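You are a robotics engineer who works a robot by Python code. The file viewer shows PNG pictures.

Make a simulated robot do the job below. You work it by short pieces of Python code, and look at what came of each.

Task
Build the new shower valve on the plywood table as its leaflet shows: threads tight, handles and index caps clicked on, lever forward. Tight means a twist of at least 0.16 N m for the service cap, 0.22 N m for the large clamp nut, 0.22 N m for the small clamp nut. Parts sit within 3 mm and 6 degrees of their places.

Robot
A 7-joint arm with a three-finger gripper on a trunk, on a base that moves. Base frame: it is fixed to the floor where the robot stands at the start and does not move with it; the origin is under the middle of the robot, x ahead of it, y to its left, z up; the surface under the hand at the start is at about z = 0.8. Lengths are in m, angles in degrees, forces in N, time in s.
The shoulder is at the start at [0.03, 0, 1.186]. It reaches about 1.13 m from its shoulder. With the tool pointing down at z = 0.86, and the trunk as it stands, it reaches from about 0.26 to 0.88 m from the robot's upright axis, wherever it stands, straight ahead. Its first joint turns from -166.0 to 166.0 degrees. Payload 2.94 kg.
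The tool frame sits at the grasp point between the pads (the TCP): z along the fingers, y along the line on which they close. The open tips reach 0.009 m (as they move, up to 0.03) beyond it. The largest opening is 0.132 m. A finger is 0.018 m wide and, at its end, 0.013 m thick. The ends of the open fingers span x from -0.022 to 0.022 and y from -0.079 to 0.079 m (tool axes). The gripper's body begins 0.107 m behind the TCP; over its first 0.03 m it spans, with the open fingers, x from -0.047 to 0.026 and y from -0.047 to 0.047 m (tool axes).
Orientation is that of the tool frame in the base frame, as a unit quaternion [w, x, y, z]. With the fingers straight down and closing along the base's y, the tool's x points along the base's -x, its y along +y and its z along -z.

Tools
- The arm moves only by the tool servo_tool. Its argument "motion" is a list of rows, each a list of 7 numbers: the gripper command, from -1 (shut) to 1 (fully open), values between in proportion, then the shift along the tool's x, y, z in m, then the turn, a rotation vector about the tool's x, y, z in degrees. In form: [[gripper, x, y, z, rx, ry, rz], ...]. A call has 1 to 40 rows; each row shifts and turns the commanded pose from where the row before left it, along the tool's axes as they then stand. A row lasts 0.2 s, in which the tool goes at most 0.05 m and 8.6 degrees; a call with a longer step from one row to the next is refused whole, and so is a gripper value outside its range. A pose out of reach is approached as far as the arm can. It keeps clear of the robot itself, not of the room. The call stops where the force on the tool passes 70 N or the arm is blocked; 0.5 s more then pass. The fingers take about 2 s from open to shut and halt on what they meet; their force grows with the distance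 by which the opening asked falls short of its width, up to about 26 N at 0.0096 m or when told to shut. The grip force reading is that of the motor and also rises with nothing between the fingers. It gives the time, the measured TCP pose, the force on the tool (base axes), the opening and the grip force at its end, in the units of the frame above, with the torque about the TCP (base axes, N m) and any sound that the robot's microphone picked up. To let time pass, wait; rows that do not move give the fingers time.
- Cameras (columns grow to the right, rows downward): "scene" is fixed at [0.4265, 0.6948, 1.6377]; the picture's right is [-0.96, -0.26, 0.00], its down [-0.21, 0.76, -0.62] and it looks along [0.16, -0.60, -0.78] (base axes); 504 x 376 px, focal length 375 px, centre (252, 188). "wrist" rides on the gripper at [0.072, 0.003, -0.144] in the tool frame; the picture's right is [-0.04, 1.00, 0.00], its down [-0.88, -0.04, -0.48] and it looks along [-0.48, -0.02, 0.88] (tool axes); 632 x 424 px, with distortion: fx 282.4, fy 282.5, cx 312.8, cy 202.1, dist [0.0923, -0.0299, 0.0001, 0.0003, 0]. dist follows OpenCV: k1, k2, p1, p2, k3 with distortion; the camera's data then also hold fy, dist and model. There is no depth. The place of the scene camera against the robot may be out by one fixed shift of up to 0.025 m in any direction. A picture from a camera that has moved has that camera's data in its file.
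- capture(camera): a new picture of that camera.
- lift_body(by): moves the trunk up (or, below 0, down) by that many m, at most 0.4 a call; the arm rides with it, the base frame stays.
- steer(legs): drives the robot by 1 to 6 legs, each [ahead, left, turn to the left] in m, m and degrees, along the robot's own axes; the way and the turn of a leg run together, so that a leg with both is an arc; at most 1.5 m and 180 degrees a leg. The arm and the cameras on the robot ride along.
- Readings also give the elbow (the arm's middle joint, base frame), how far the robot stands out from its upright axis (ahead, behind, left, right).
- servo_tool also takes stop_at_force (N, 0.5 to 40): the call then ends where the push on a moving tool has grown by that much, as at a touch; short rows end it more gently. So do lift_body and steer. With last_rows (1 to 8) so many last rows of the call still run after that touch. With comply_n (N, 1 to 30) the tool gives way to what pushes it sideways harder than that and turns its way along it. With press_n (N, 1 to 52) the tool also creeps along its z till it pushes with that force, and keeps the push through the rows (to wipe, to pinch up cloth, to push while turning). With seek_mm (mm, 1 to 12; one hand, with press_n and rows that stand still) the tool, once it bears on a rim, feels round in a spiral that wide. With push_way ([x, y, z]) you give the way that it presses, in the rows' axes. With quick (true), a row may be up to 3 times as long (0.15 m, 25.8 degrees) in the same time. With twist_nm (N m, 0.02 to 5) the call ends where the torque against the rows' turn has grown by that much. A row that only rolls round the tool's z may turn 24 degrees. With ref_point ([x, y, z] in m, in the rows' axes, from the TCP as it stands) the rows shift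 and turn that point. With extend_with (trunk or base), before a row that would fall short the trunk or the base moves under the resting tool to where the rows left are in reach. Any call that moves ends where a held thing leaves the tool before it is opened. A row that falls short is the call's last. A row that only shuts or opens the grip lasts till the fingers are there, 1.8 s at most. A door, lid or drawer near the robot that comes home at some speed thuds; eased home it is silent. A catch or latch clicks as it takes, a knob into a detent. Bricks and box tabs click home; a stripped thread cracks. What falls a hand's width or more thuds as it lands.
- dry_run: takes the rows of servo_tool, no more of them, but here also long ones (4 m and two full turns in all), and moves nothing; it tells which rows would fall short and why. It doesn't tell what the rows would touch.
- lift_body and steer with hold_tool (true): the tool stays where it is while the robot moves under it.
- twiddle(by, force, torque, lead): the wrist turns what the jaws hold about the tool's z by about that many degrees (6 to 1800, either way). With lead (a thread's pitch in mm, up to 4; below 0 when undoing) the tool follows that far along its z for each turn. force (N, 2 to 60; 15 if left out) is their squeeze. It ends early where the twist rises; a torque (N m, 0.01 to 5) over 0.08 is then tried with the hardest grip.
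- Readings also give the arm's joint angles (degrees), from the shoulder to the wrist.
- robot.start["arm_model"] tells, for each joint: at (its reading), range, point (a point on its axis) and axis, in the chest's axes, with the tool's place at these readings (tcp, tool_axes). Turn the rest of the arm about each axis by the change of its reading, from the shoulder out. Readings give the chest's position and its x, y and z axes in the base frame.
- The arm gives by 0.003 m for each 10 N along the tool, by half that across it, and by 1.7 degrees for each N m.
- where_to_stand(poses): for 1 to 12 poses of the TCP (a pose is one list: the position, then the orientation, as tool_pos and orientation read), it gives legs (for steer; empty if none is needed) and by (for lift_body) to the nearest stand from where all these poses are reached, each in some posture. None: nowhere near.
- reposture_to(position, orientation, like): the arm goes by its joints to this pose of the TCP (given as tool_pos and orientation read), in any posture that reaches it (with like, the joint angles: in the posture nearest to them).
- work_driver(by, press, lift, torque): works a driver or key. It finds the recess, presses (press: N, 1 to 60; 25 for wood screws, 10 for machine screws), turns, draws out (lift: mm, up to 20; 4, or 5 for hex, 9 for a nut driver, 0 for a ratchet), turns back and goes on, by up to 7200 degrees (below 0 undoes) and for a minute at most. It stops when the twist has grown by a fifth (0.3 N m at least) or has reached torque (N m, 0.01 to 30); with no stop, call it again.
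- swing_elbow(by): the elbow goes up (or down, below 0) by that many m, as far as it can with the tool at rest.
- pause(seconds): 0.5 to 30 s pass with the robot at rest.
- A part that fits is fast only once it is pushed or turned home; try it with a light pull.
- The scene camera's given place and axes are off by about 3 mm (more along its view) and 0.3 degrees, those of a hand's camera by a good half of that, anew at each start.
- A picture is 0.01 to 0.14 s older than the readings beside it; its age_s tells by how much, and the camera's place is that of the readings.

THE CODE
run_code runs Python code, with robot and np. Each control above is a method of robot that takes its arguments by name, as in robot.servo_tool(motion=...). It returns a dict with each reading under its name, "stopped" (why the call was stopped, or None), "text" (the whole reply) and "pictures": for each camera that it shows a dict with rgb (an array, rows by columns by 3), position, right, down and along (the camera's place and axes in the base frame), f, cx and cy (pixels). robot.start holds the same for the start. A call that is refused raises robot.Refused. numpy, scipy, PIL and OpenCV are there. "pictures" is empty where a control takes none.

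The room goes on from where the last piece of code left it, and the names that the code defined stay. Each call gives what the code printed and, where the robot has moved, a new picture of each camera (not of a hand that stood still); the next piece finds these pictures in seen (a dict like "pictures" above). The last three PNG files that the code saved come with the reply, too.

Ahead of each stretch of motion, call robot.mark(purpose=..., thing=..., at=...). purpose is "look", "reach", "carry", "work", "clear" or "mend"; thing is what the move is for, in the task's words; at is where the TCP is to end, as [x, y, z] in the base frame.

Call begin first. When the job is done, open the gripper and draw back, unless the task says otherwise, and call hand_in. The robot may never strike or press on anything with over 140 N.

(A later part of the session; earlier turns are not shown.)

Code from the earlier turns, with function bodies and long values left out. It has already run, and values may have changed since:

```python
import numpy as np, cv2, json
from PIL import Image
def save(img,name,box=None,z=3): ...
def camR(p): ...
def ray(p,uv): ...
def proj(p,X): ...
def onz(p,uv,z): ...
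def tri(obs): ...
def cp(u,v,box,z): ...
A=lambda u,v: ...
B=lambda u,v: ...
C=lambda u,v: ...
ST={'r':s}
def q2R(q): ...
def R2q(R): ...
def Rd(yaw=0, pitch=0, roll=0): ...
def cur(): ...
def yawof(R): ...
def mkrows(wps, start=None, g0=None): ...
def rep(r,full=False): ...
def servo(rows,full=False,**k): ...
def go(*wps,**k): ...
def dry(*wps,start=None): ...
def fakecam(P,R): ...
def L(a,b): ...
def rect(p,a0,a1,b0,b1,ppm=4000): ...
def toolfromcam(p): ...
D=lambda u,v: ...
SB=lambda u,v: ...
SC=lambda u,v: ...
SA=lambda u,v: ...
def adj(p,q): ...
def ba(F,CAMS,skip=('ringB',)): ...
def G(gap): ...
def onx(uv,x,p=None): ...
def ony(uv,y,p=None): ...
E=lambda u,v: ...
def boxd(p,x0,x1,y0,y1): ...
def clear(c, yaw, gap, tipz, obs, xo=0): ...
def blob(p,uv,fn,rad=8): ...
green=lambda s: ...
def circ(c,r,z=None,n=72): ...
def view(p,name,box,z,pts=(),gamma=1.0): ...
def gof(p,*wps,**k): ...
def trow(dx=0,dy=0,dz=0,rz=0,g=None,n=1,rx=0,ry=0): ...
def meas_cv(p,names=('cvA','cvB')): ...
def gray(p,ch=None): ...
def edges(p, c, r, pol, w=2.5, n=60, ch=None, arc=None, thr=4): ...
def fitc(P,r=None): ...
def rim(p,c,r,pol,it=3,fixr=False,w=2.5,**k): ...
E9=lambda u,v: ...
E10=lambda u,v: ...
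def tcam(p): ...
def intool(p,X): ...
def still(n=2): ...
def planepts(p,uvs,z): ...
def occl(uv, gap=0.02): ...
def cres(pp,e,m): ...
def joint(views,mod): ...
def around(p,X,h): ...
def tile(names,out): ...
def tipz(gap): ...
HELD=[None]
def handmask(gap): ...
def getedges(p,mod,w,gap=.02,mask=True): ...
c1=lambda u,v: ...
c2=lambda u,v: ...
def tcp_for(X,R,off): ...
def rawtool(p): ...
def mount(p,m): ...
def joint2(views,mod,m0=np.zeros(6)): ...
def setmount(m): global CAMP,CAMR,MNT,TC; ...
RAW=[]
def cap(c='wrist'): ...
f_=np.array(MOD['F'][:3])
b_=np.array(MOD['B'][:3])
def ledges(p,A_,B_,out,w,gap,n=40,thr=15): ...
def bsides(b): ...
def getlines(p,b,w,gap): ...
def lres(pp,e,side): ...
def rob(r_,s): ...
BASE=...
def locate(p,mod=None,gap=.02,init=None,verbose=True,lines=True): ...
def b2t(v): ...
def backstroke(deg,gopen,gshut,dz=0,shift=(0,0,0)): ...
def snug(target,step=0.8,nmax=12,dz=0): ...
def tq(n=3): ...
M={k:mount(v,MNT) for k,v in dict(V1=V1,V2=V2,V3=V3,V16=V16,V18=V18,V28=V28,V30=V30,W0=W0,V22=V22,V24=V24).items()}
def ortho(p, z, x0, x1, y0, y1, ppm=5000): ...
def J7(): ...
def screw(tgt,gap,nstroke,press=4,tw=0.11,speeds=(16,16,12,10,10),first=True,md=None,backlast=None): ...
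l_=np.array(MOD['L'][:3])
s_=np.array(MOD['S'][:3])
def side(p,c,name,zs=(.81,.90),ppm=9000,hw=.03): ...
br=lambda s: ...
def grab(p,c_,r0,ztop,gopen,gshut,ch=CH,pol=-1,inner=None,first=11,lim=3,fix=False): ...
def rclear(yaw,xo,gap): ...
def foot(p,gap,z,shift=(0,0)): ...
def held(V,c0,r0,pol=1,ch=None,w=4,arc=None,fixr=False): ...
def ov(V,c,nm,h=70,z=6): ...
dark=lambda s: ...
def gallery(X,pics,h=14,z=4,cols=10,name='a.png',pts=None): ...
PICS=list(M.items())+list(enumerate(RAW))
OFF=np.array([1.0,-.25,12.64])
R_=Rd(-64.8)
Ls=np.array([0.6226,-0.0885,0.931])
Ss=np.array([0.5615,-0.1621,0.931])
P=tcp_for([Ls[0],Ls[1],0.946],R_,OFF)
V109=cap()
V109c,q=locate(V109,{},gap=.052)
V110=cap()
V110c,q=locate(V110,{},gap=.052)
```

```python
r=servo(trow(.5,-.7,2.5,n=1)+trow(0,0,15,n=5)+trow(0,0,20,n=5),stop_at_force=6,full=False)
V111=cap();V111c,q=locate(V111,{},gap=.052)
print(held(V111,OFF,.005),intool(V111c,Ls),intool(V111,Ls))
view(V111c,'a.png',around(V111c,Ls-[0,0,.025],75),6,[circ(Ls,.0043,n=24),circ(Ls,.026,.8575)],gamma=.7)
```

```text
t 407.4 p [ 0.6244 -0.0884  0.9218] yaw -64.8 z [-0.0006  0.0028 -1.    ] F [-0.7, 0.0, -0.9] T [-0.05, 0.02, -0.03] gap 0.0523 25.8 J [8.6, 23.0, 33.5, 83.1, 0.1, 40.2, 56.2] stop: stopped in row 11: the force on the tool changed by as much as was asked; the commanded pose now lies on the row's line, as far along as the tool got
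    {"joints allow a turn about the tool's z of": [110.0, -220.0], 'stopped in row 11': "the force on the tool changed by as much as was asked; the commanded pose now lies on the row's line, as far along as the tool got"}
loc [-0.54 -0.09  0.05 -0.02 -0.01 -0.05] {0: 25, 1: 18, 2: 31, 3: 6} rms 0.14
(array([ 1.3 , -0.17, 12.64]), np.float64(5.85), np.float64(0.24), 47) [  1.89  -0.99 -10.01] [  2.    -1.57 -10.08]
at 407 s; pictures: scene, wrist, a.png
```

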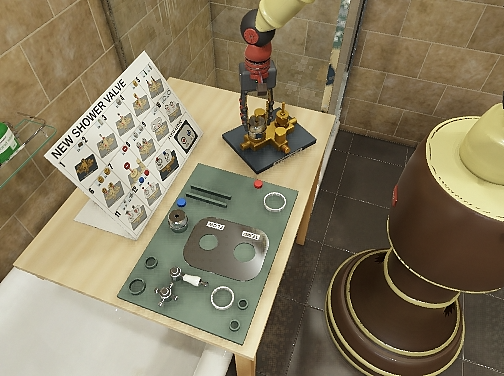

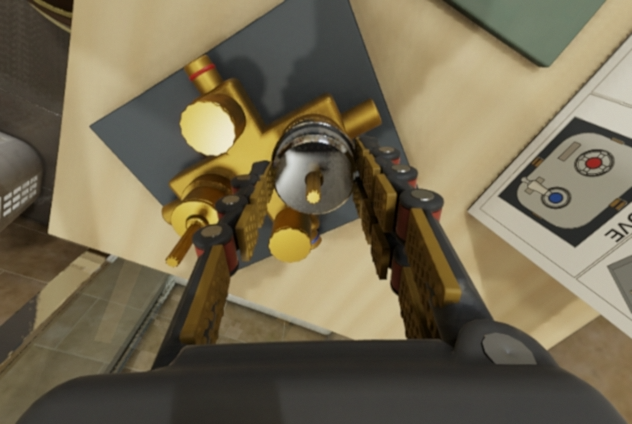

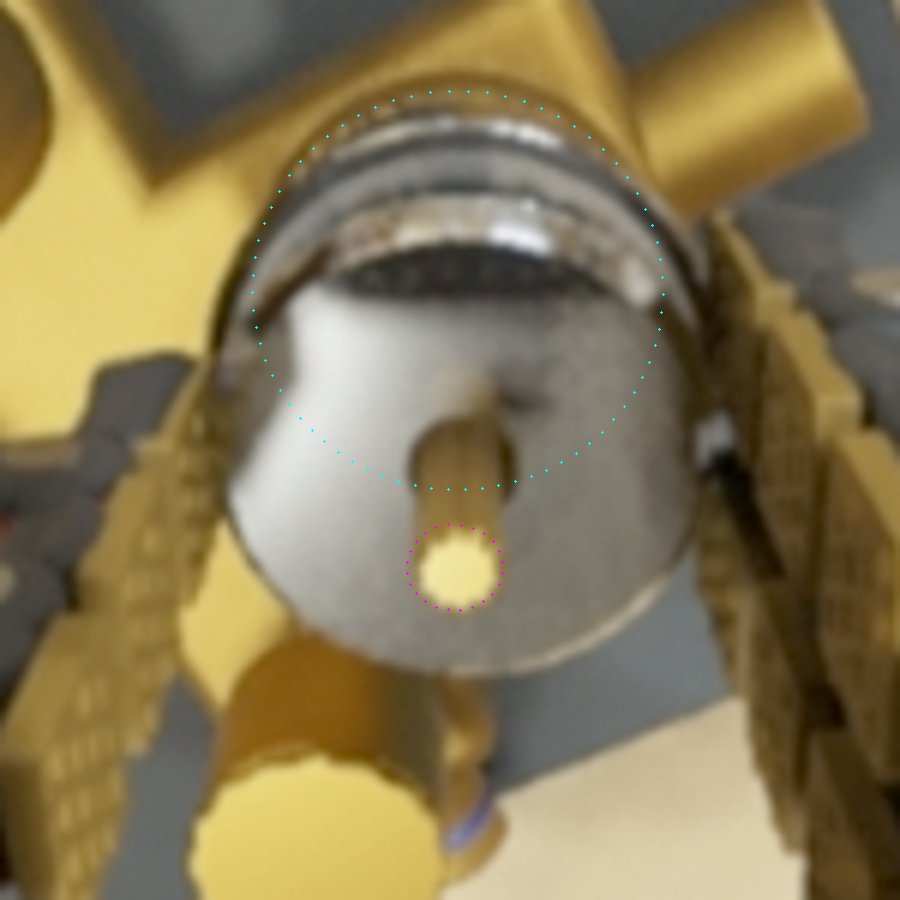

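```python
robot.mark(purpose='work',thing='large sleeve',at=[0.6235,-0.0885,0.918])
r=servo(trow(n=6),press_n=8,full=True)
V112=cap();print(held(V112,OFF,.0058))
S=cap('scene');view(S,'a.png',around(S,Ls-[0,0,.05],36),12,[circ(Ls,.026,.8575,n=36),circ(Ls,.024,.908,n=36)],gamma=.8)
```

```text
t 408.9 p [ 0.6244 -0.0884  0.9217] yaw -64.8 z [-0.0006  0.0028 -1.    ] F [-3.9, 0.0, 6.0] T [0.0, 0.06, -0.05] gap 0.0523 26.0 J [8.6, 23.3, 33.4, 82.9, 0.1, 40.3, 56.2] stop: None
    {'mean force': [-1.87, -0.2, 6.99], "joints allow a turn about the tool's z of": [110.0, -220.0]}
t: 408.9
tool_pos: [0.6244, -0.0884, 0.9217]
orientation: [-0.001, 0.536, 0.844, 0.001]
wrist_force: [-3.9, 0.0, 6.0]
mean force: [-1.87, -0.2, 6.99]
ft_torque: [0.0, 0.06, -0.05]
finger_gap: 0.0523
grasp_force: 26.0
joint angles: [8.6, 23.3, 33.4, 82.9, 0.1, 40.3, 56.2]
elbow: [0.326, -0.0437, 1.4779]
joints allow a turn about the tool's z of: [110.0, -220.0]
trunk travel left (down, up): [-0.25, 0.29]
robot x, y, heading: [0.0021, 0.0008, -0.0]
stands out: [0.683, 0.27, 0.273, 0.27]
chest position: [0.0046, 0.0009, 1.1843]
chest axes: [[1.0, 0.0, -0.004], [0.0, 1.0, -0.0004], [0.004, 0.0004, 1.0]]
(array([ 1.3 , -0.18, 12.64]), np.float64(5.86), np.float64(0.29), 47)
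at 409 s; pictures: scene, wrist, a.png
```

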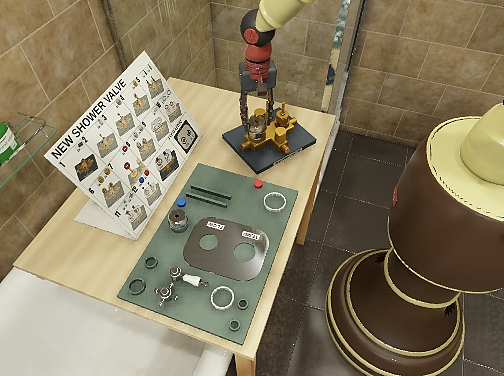

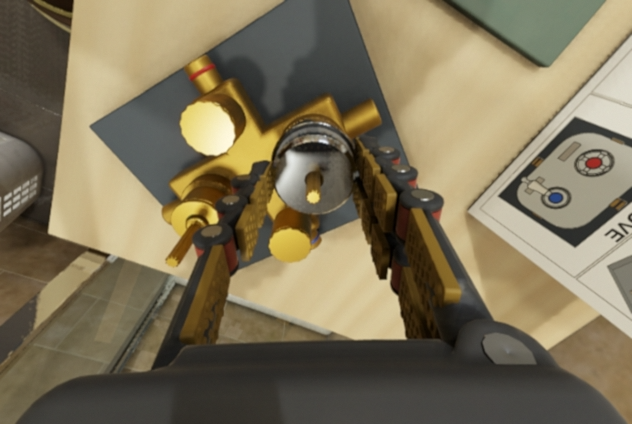

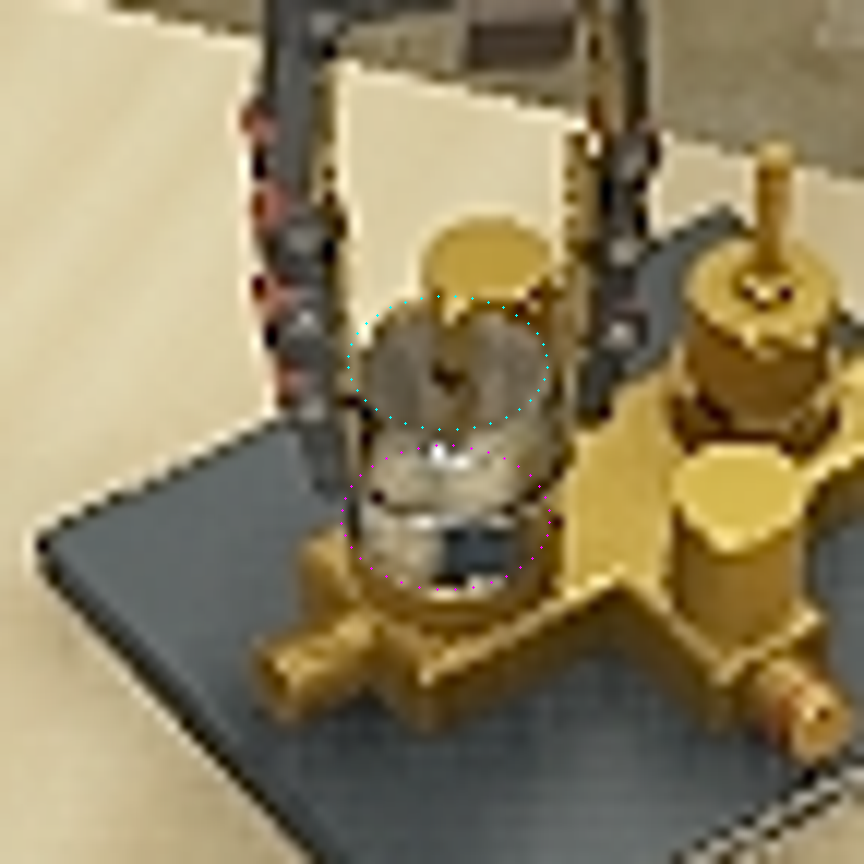

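```python
ims=[]
def elev(p,X):
    d=p['position']-np.array(X);return np.degrees(np.arctan2(d[2],np.hypot(d[0],d[1]))),np.linalg.norm(d)
L=[]
for k,p in PICS:
    X=np.array([l_[0],l_[1],.86]);Xc=camR(p)@(X-p['position'])
    if Xc[2]<.05: continue
    u,v=proj(p,X)[0]
    if 30<u<600 and 30<v<330: L.append((round(elev(p,X)[0]),round(elev(p,X)[1],2),k))
print(sorted(L,key=lambda t:t[0])[:30])
```

```text
[(31, np.float64(0.31), 38), (33, np.float64(0.32), 35), (34, np.float64(0.32), 30), (35, np.float64(0.3), 97), (38, np.float64(0.31), 93), (38, np.float64(0.31), 94), (48, np.float64(0.25), 50), (48, np.float64(0.25), 79), (48, np.float64(0.25), 80), (48, np.float64(0.24), 81), (49, np.float64(0.25), 49), (50, np.float64(0.52), 'W0'), (52, np.float64(0.23), 1), (52, np.float64(0.27), 48), (53, np.float64(0.38), 'V1'), (53, np.float64(0.23), 14), (54, np.float64(0.24), 0), (54, np.float64(0.23), 12), (54, np.float64(0.28), 47), (55, np.float64(0.23), 7), (55, np.float64(0.23), 8), (55, np.float64(0.22), 28), (56, np.float64(0.22), 16), (56, np.float64(0.22), 17), (56, np.float64(0.22), 29), (57, np.float64(0.25), 6), (57, np.float64(0.21), 27), (58, np.float64(0.22), 75), (59, np.float64(0.22), 10), (59, np.float64(0.21), 11)]
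at 409 s; pictures: none, as the robot has not moved
```

```python
D=dict(PICS)
nm=[]
for k in (30,50,79,14):
    p=D[k];X=np.array([l_[0],l_[1],.86])
    view(p,f't{k}.png',around(p,X,55),4.5,[circ(X,.027,.8575,n=36),circ(X,.027,.8615,n=36)],gamma=.8);nm.append(f't{k}.png')
tile(nm[:2],'a.png');tile(nm[2:],'b.png')
ims=[side(D[k],l_,'',(.83,.935),7000,.035) for k in (30,50,79)]+[side(V112,l_,'',(.83,.935),7000,.035)]
Image.fromarray(np.hstack(ims)).save('c.png')
```

```text
at 409 s; pictures: a.png, b.png, c.png
```

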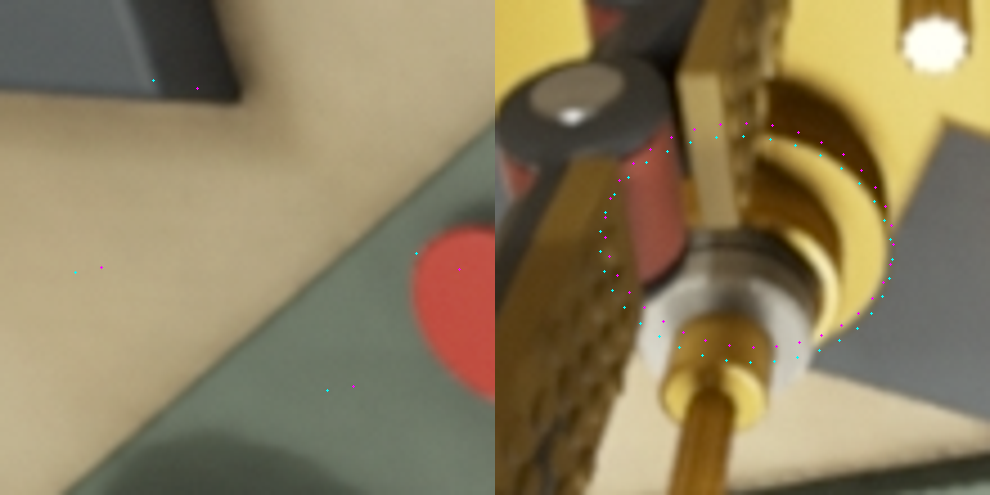

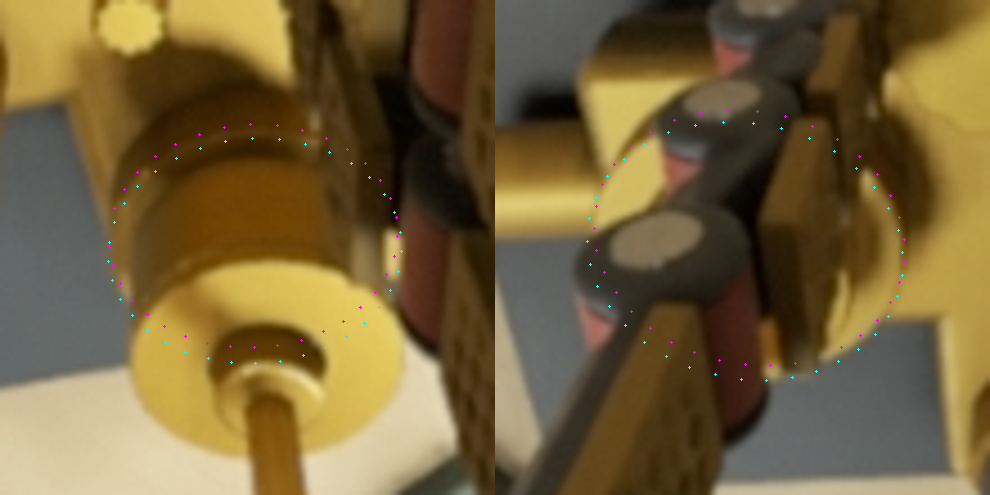

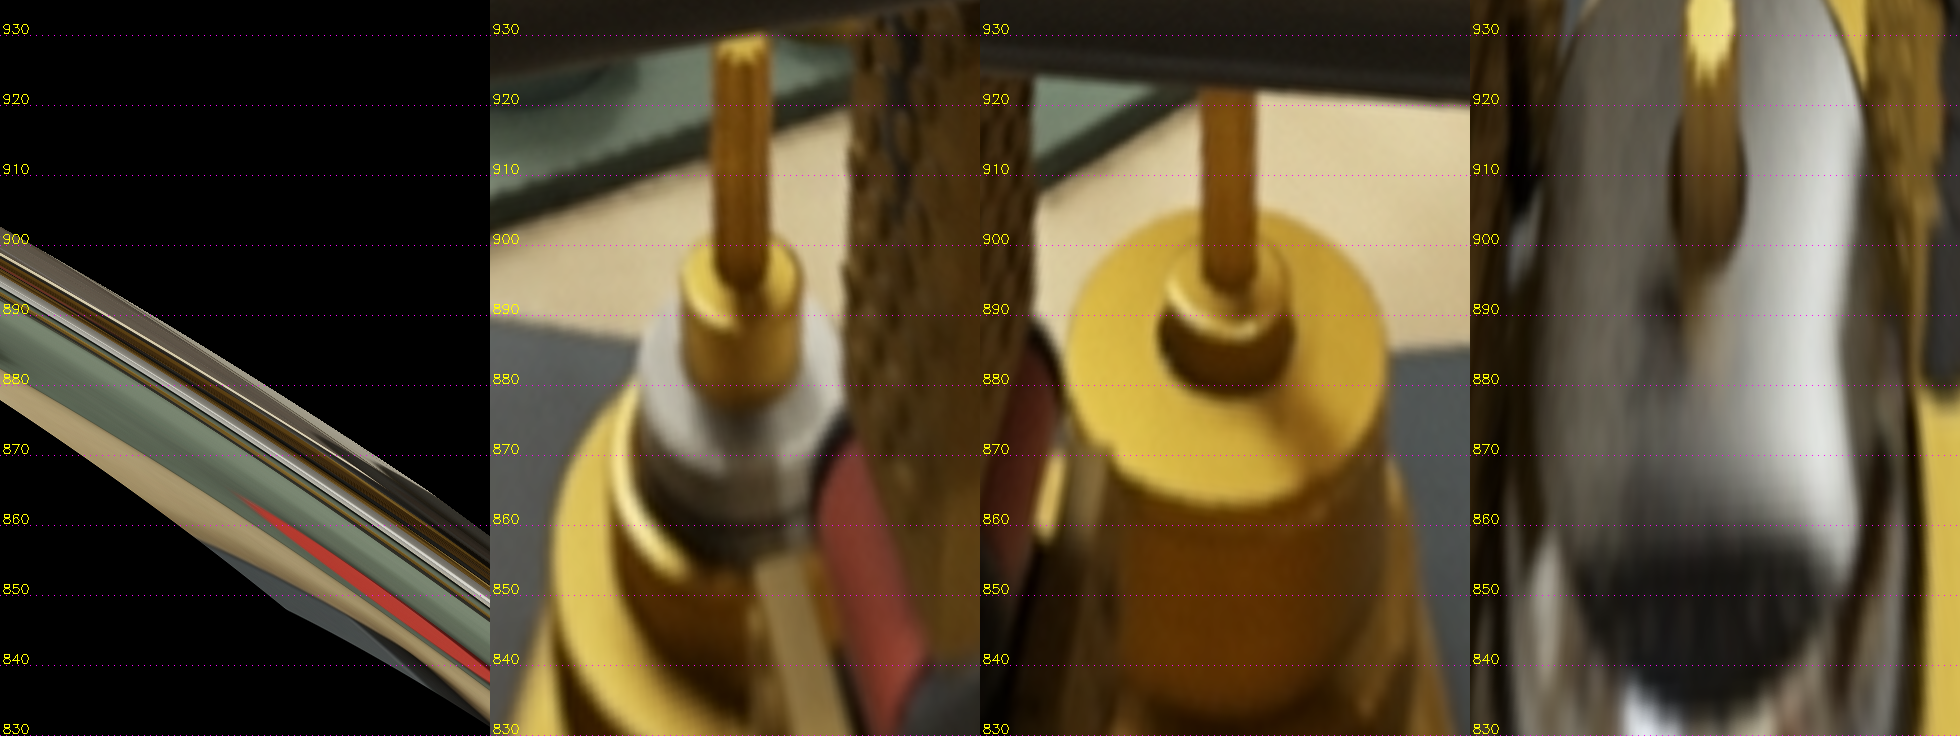

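```python
robot.mark(purpose='clear',thing='large sleeve',at=[0.6244,-0.0884,0.97])
r=servo(trow(g=G(.064))+trow(0,0,-15,n=1)+trow(0,0,-30,n=1))
V113=cap();HELD[0]=None
robot.mark(purpose='reach',thing='small sleeve',at=[0.7395,0.2535,0.873])
cs=np.array([0.7395,0.2533,0.860]);R_=Rd(-20)
if not r['stopped']:
    r=gof(V113,([0.640,-0.04,0.985],Rd(-57),G(.06),.04),([0.728,0.215,0.96],Rd(-22),G(.058),.045),([cs[0],cs[1],0.925],R_,None,.03),([cs[0],cs[1],0.903],R_,None,.012),*still(3))
V114=cap();cs,rr,e,n=rim(V114,cs,.005,1,w=6,ch=None);print(cs,rr,e,n,intool(V114,cs))
view(V114,'a.png',around(V114,cs,100),4,[circ(cs,.005),circ(cs,.0205)]+foot(V114,.058,.843))
V113c,q=locate(V113,{},gap=.064)
view(V113c,'b.png',around(V113c,Ls-[0,0,.03],60),7,[circ(Ls,.0043,n=24),circ(Ls,.024,.9085,n=36),circ(Ls,.029,.8875,n=36)],gamma=.7)
```

```text
t 411.2 p [ 0.6244 -0.0878  0.963 ] yaw -64.8 z [-0.0017  0.0011 -1.    ] F [0.7, -0.3, -1.3] T [0.02, -0.04, 0.0] gap 0.0523 25.6 J [8.6, 19.8, 31.9, 84.1, 0.0, 44.1, 56.3] stop: None
    {"joints allow a turn about the tool's z of": [110.0, -220.0]}
t 415.2 p [0.7431 0.2535 0.9032] yaw -20.5 z [ 0.0082  0.0005 -1.    ] F [-0.6, 0.1, 0.8] T [0.02, -0.01, 0.01] gap 0.0581 0.2 J [-19.4, 46.6, 22.1, 56.7, 0.1, 53.8, 39.9] stop: None
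    {'mean force': [0.2, 0.05, -0.07], "joints allow a turn about the tool's z of": [130.0, -210.0]}
[0.7403 0.2531 0.86  ] 0.004531010409603131 0.3 60 [ 3.26 -1.05 44.48]
loc [-0.2  -0.57 -0.06 -0.02  0.   -0.04] {0: 26, 1: 19, 2: 36, 3: 17} rms 0.15
at 415 s; pictures: scene, wrist, a.png, b.png
```

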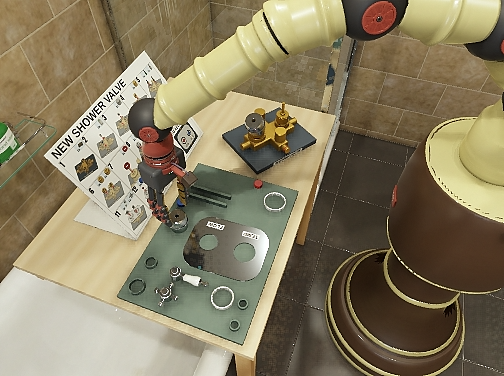

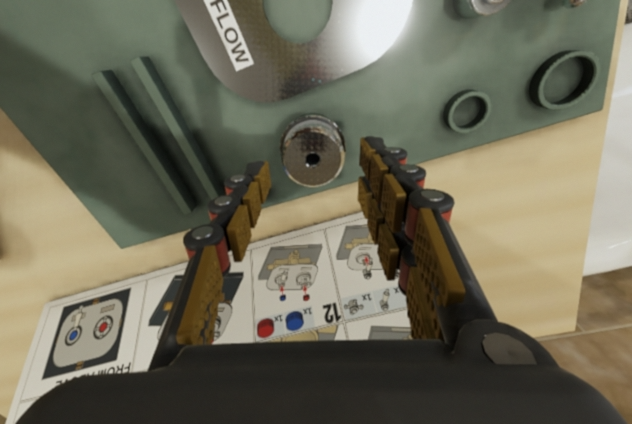

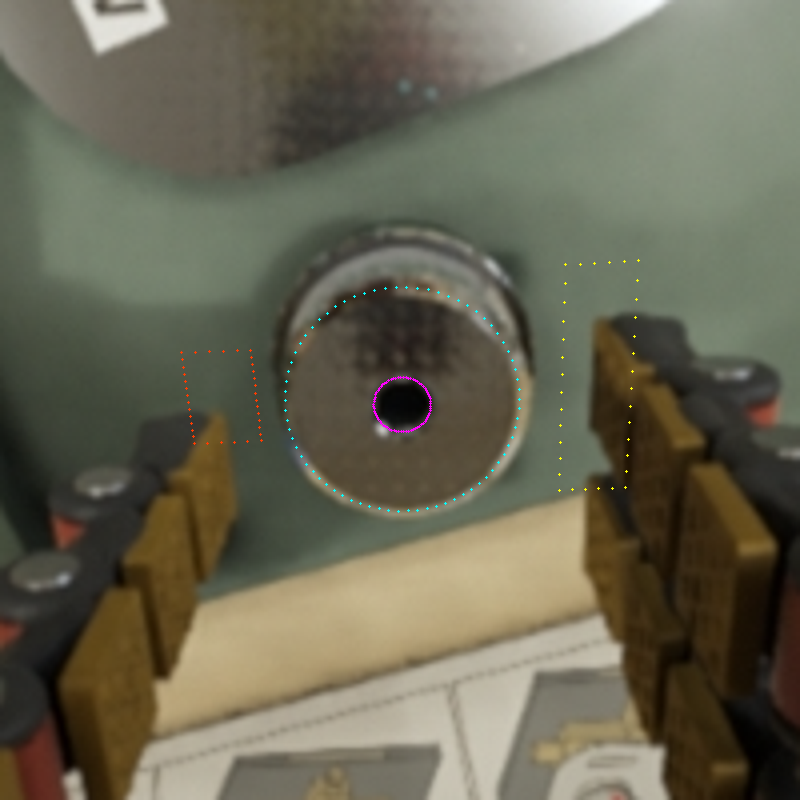

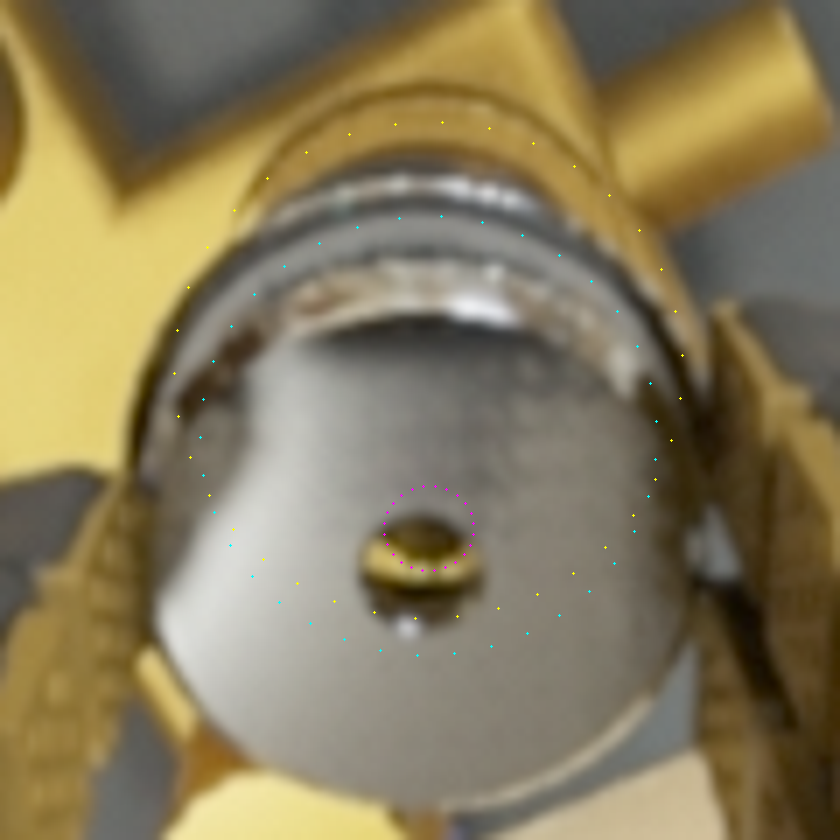

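```python
S2=cap('scene');X=np.array([0.592,-0.1255,0.85])
bs=bsides(BASE)
print(BASE,type(bs),bs[0])
pts=[circ(Ls,.026,.8605,n=36),circ(Ls,.024,.9085,n=36),np.array([Ls,Ss]),circ(s_,.019,.8875,n=24),np.vstack([circ(f_,.017,.882,n=20),circ(b_,.017,.882,n=20)])]
view(S2,'a.png',around(S2,X,55),9,pts,gamma=.8)
view(S,'b.png',around(S2,X,55),9,pts,gamma=.8)
d=np.abs(S2['rgb'].astype(int)-S['rgb'].astype(int)).astype(np.uint8)
Image.fromarray(np.clip(d.astype(int)*3,0,255).astype(np.uint8)).crop(around(S2,X,55)).resize((880,880),Image.NEAREST).save('c.png')
```

```text
[ 0.5922 -0.1255  0.8196  0.88    0.1142  0.0944] <class 'list'> (array([ 0.7377, -0.0976,  0.8196]), array([0.5922, 0.0227, 0.8196]), array([0.6372, 0.7707, 0.    ]))
at 415 s; pictures: a.png, b.png, c.png
```

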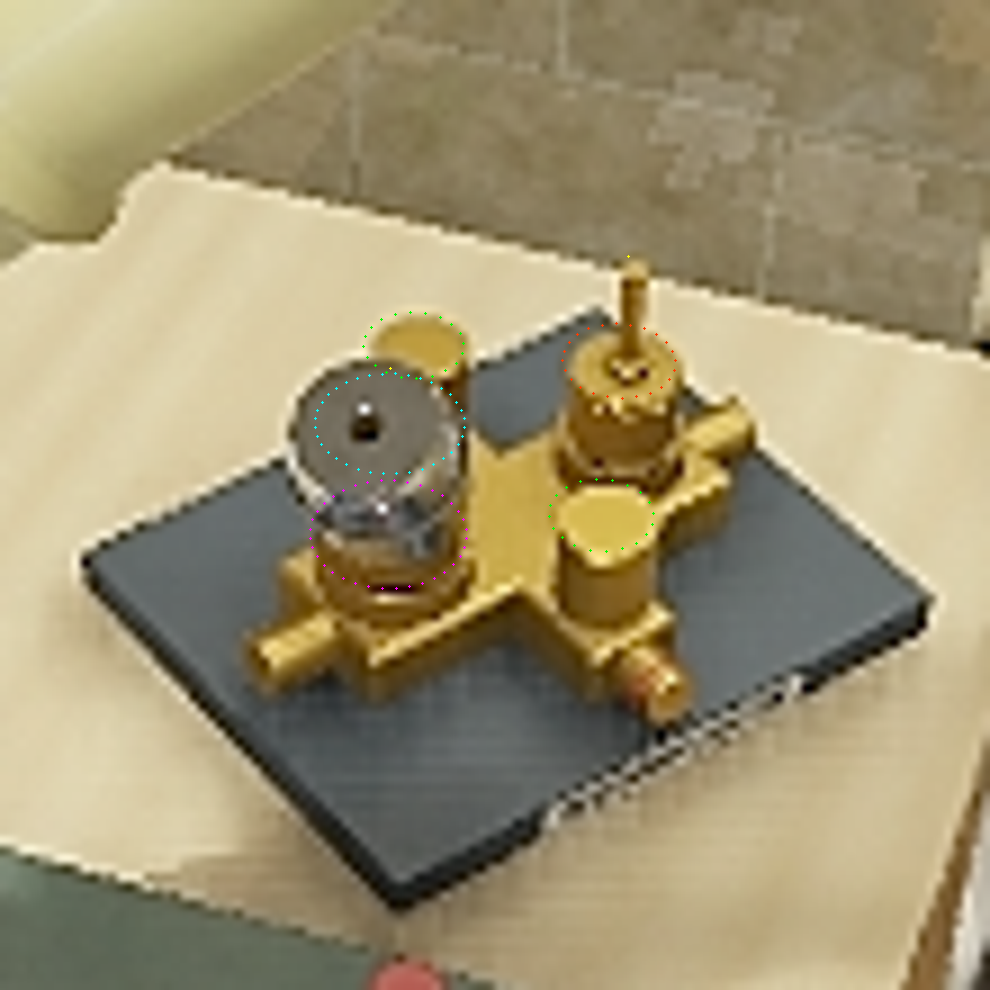

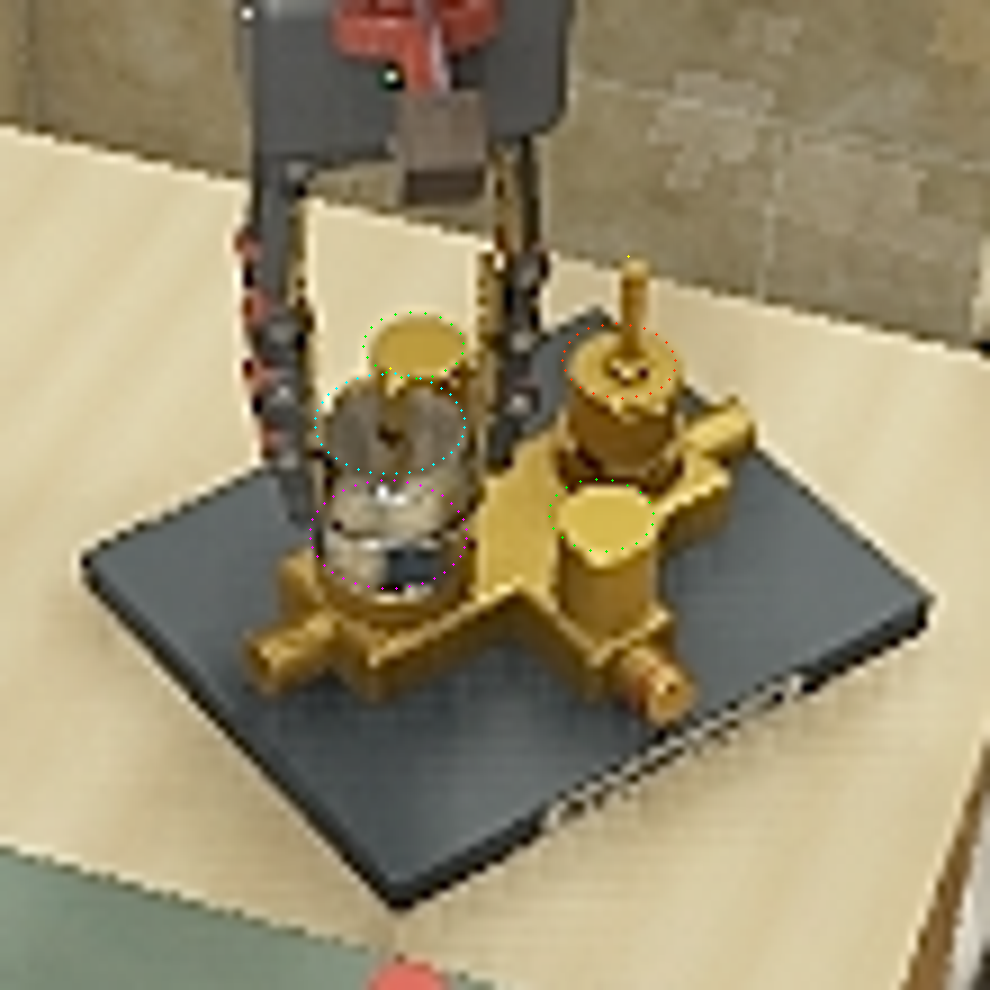

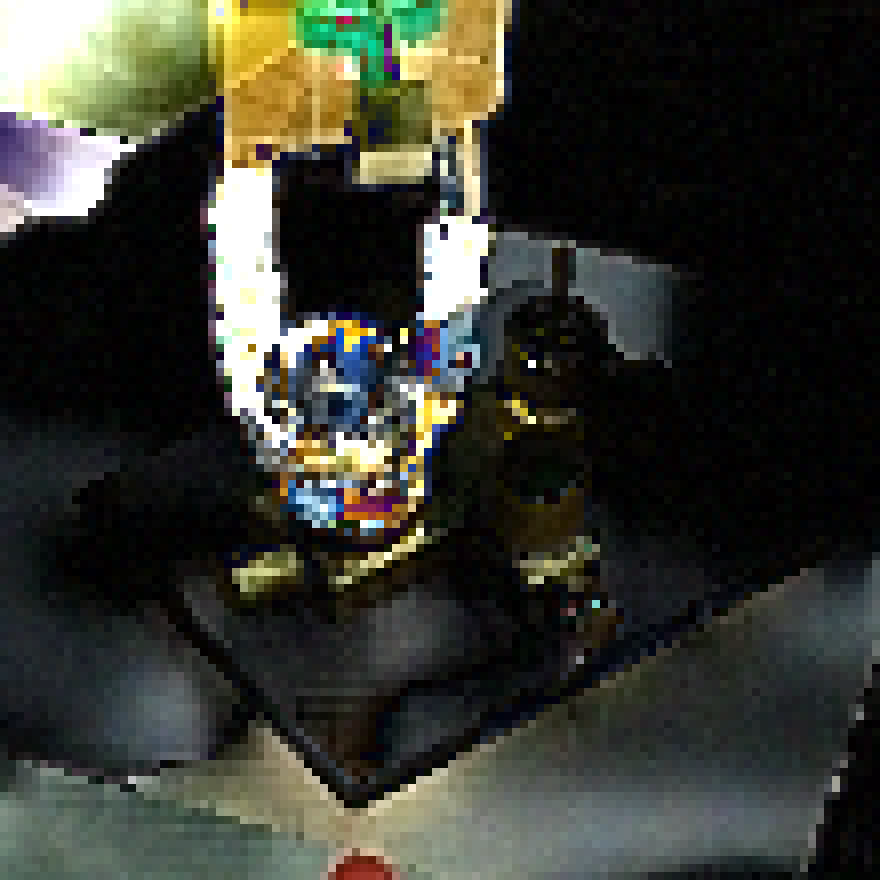

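```python
def trow(dx=0,dy=0,dz=0,rz=0,g=None,n=1,rx=0,ry=0):
    return [[g,dx/1000/n,dy/1000/n,dz/1000/n,rx/n,ry/n,rz/n] for i in range(n)]
def fill(rows):
    g=ST['g'];o=[]
    for r_ in rows:
        if r_[0] is not None: g=r_[0]
        o.append([float(g)]+[float(a) for a in r_[1:]])
    return o
def servo(rows,full=False,**k):
    rows=fill(rows);r=robot.servo_tool(motion=rows,**k);ST['g']=rows[-1][0];return rep(r,full)
print(fill(trow(g=G(.064))+trow(0,0,-15)),ST['g'],G(.058))
robot.mark(purpose='reach',thing='small sleeve',at=[0.7403,0.2531,0.873])
# level the tool (0.47 deg off) while descending
T,Rn=toolfromcam(V114);R_=Rd(-20.5)
P=tcp_for(cs+[0.0003,0,0],R_,[0,0,13])
r=gof(V114,([P[0]+.0003,P[1],0.890],R_,None,.007),([P[0]+.0003,P[1],P[2]],R_,None,.006),*still(2),stop_at_force=4)
V115=cap();cs,rr,e,n=rim(V115,cs,.005,1,w=5,ch=None);print(cs,rr,e,n,intool(V115,cs))
view(V115,'a.png',around(V115,cs,80),5,[circ(cs,.005),circ(cs,.0205)])
```

```text
[[-0.030303030303030276, 0.0, 0.0, 0.0, 0.0, 0.0, 0.0], [-0.030303030303030276, 0.0, 0.0, -0.015, 0.0, 0.0, 0.0]] -0.12121212121212122 -0.12121212121212122
t 417.1 p [0.7412 0.2534 0.8709] yaw -20.4 z [-0.0023 -0.0016 -1.    ] F [-0.3, -1.2, 0.1] T [0.02, 0.01, -0.01] gap 0.0581 0.0 J [-19.5, 49.2, 22.6, 55.6, 0.1, 52.4, 40.0] stop: None
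    {'mean force': [0.08, -0.29, -0.36], "joints allow a turn about the tool's z of": [130.0, -210.0]}
[0.7404 0.2544 0.86  ] 0.004490451815923091 0.4 59 [ 1.62 -1.28 10.7 ]
at 417 s; pictures: scene, wrist, a.png
```

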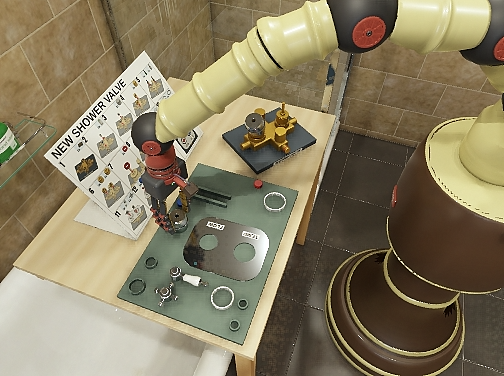

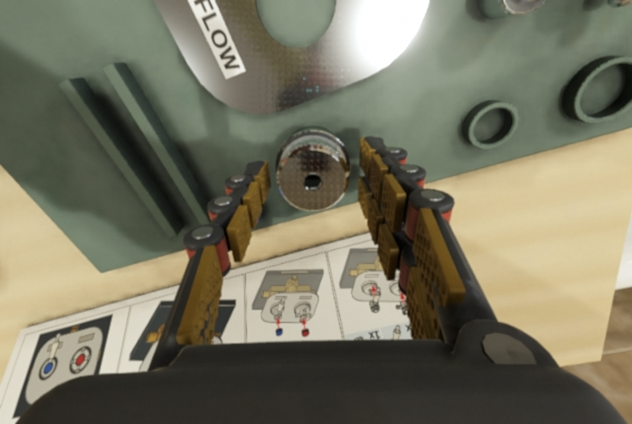

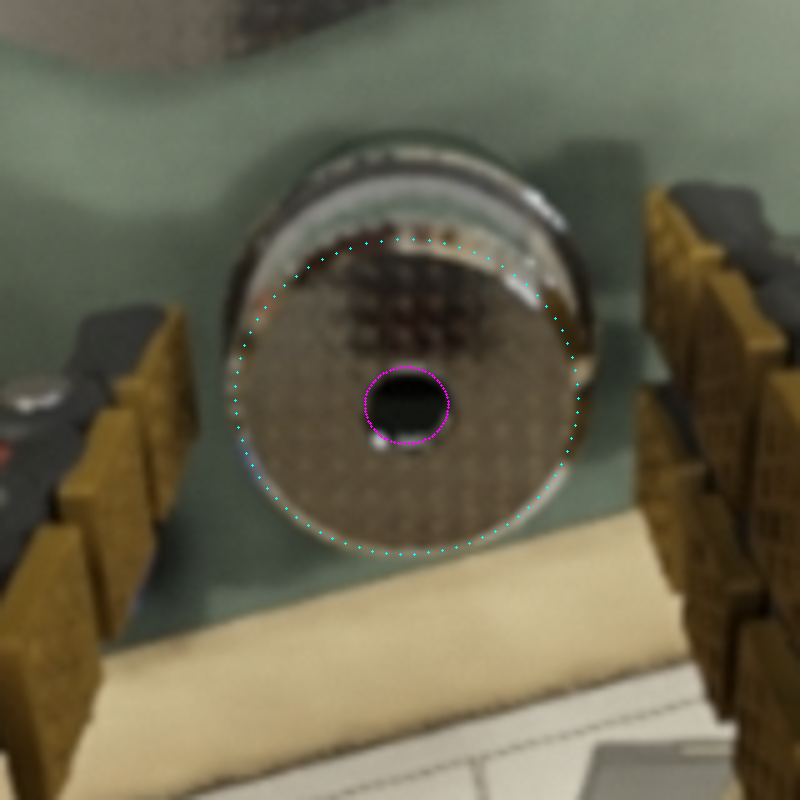

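```python
r=servo(trow(.4,-.8,-1.3,g=G(.053))+trow(g=G(.033))+trow())
V116=cap();d=intool(V116,cs);print(d,held(V116,d,.005))
if not r['stopped'] and r['grasp_force']>20:
    robot.mark(purpose='carry',thing='small sleeve',at=[0.5615,-0.1621,0.921])
    r=servo(trow(0,0,-15,n=3))
V117=cap();T=tcam(V117);h=held(V117,d,.005);print(h);o=h[0]/1000
view(T,'a.png',around(T,o,70),6,[circ(o,.005),circ(o,.0205),circ(o+[0,0,.021],.0255)])
```

```text
t 418.3 p [0.7403 0.2534 0.8718] yaw -20.4 z [-0.0023 -0.0016 -1.    ] F [0.4, 0.6, 0.0] T [-0.01, 0.02, 0.0] gap 0.0439 25.4 J [-19.5, 49.0, 22.6, 55.7, 0.0, 52.4, 40.0] stop: None
    {'mean force': [-0.19, 0.69, 0.16], "joints allow a turn about the tool's z of": [130.0, -210.0]}
[ 0.85  0.11 13.01] (array([ 0.66, -0.45, 13.01]), np.float64(4.56), np.float64(0.45), 59)
t 419.3 p [0.7408 0.2534 0.8885] yaw -20.4 z [-0.0023 -0.0016 -1.    ] F [-0.5, -0.9, -0.2] T [-0.02, -0.01, -0.03] gap 0.0439 25.5 J [-19.5, 47.8, 22.2, 56.1, 0.0, 53.5, 40.0] stop: None
    {"joints allow a turn about the tool's z of": [130.0, -210.0]}
(array([ 0.49, -0.07, 13.01]), np.float64(4.68), np.float64(0.18), 57)
at 419 s; pictures: scene, wrist, a.png
```

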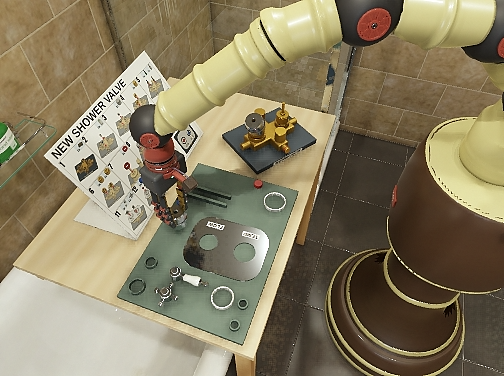

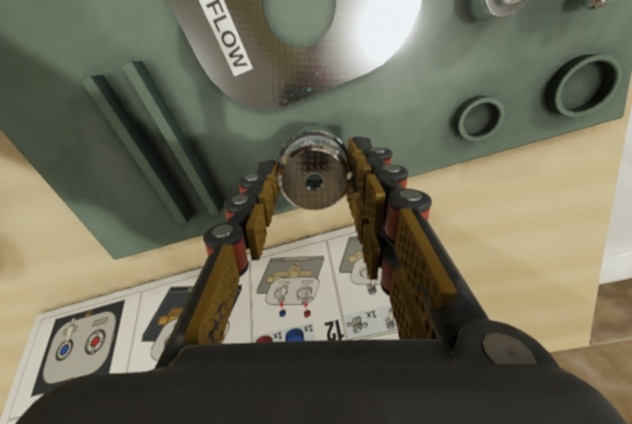

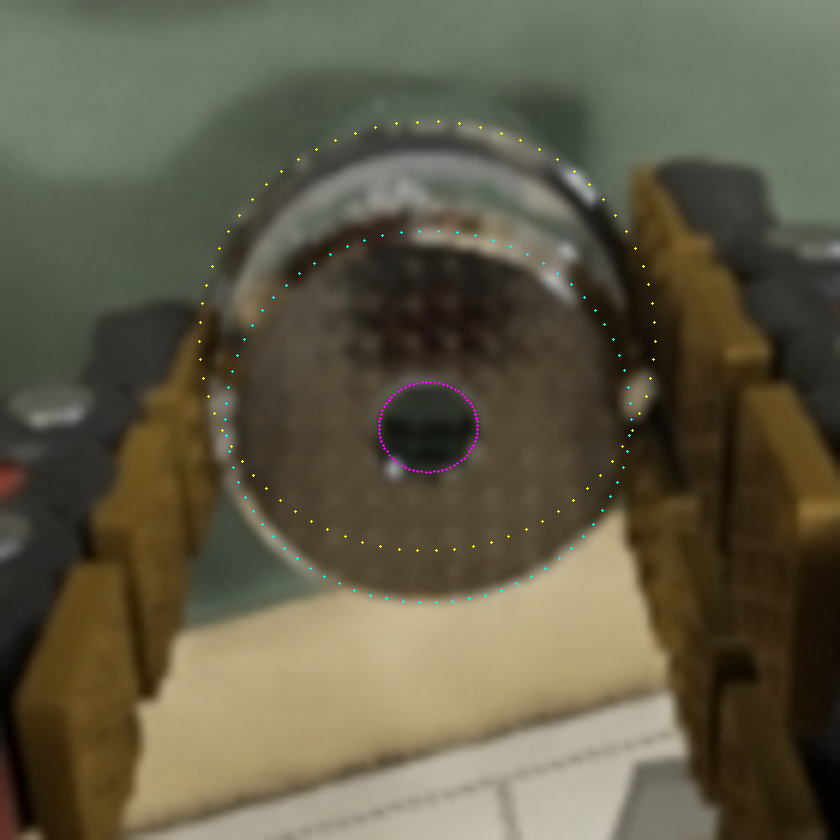

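```python
OFF=np.array([0.0,-.2,12.6]);R_=Rd(-75)
P=tcp_for([Ss[0],Ss[1],0.946],R_,OFF);print(P)
r=gof(V117,([0.725,0.225,0.945],Rd(-24),None,.035),([0.60,0.03,1.005],Rd(-55),None,.045),([0.555,-0.11,1.008],Rd(-73),None,.04),([P[0],P[1]+.006,1.004],R_,None,.025),([P[0],P[1],0.994],R_,None,.012),(P,R_,None,.012),*still(3))
V118=cap();HELD[0]=(.027,.010,.062)
V118c,q=locate(V118,{},gap=.044)
print(held(V118,OFF,.005),intool(V118c,Ss),intool(V118,Ss))
view(V118c,'a.png',around(V118c,Ss-[0,0,.02],70),6,[circ(Ss,.0043,n=24),circ(Ss,.019,.8875),circ(Ss,.022,.8605)],gamma=.7)
view(V118c,'b.png',around(V118c,Ls-[0,0,.02],80),6,[circ(Ls,.0043,n=24),circ(Ls,.023,.8875),circ(Ls,.026,.8605)],gamma=.7)
```

```text
[ 0.5617 -0.162   0.9586]
t 424.3 p [ 0.5592 -0.1619  0.958 ] yaw -74.9 z [ 0.0036  0.0048 -1.    ] F [-0.4, 0.6, -0.8] T [0.01, 0.0, 0.01] gap 0.0439 26.3 J [17.3, 14.1, 34.9, 91.0, 0.5, 39.7, 57.1] stop: None
    {'mean force': [0.04, -0.03, -0.84], "joints allow a turn about the tool's z of": [110.0, -230.0]}
loc [-0.66 -0.48 -0.18 -0.02  0.03 -0.11] {0: 6, 1: 16, 2: 19, 3: 16} rms 0.18
(array([ 0.29, -0.28, 12.6 ]), np.float64(5.55), np.float64(0.16), 60) [-0.18  2.79 26.33] [-0.5   1.79 26.49]
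at 424 s; pictures: scene, wrist, a.png, b.png
```

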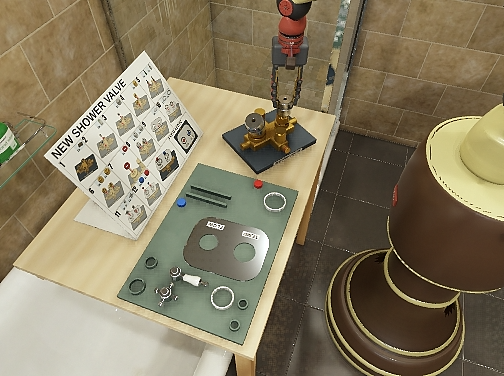

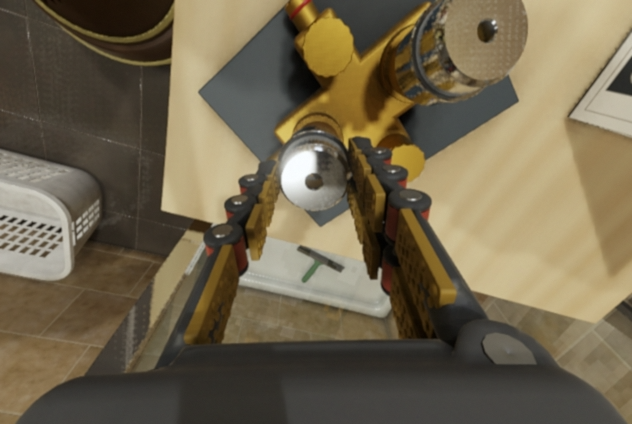

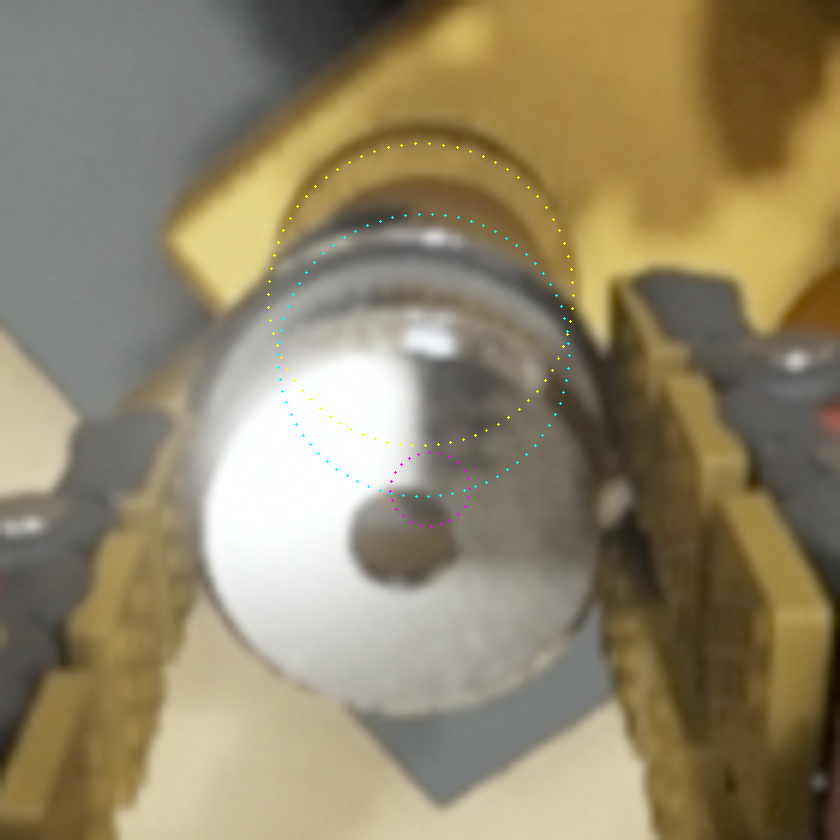

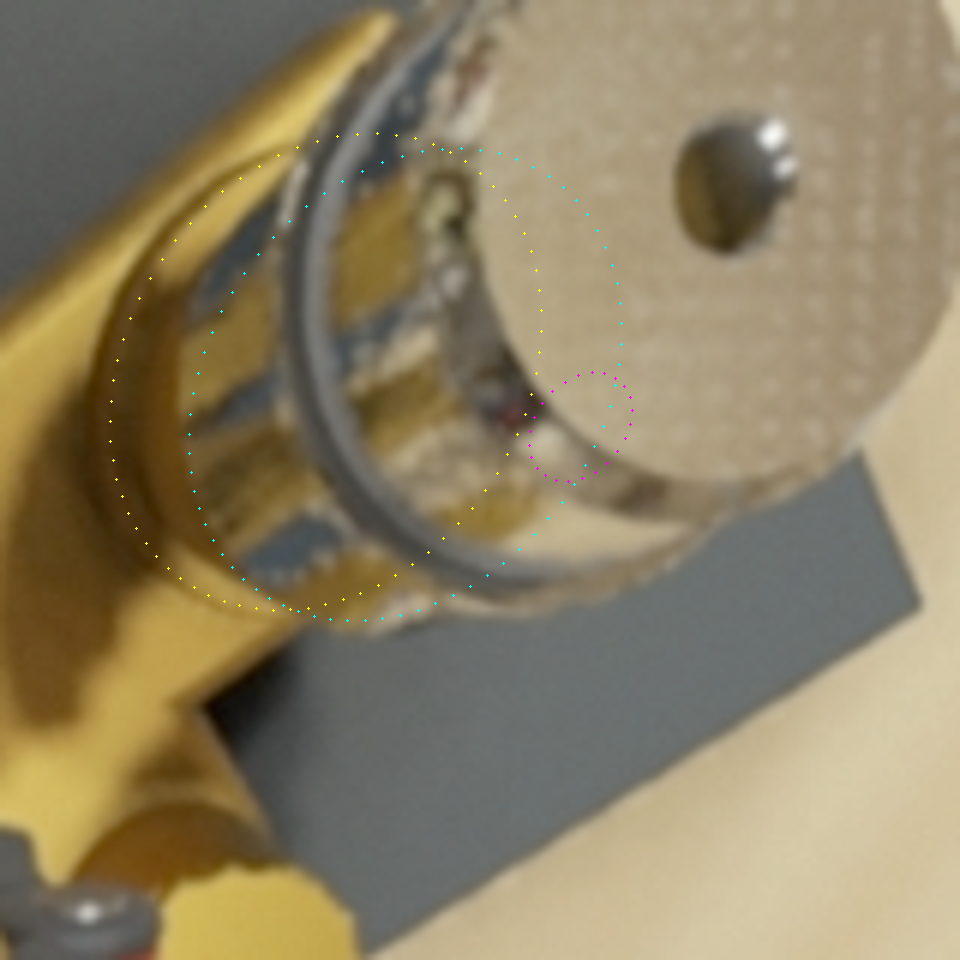

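```python
r=servo(trow(-.3,2.2,3,n=2)+trow(0,0,4,n=1)+trow(n=3),stop_at_force=5)
V119=cap();V119c,q=locate(V119,{},gap=.044)
print(held(V119,OFF,.005),intool(V119c,Ss),intool(V119,Ss))
view(V119c,'a.png',around(V119c,Ss-[0,0,.015],55),7,[circ(Ss,.0043,n=24),circ(Ss,.019,.8875),circ(Ss,.022,.8605)],gamma=.7)
```

```text
t 425.6 p [ 0.563  -0.1619  0.9505] yaw -74.9 z [ 0.0021  0.006  -1.    ] F [-0.5, 0.2, -1.2] T [0.03, -0.03, 0.01] gap 0.0439 25.9 J [17.3, 15.0, 35.1, 90.5, 0.5, 39.1, 57.2] stop: None
    {'mean force': [-0.01, -0.42, -0.72], "joints allow a turn about the tool's z of": [110.0, -230.0]}
loc [-0.15 -0.03  0.08 -0.01  0.   -0.04] {1: 16, 2: 18, 3: 16} rms 0.10
(array([ 0.39, -0.13, 12.6 ]), np.float64(5.71), np.float64(0.23), 53) [ 0.36  0.2  18.7 ] [ 0.35 -0.01 18.61]
at 426 s; pictures: scene, wrist, a.png
```

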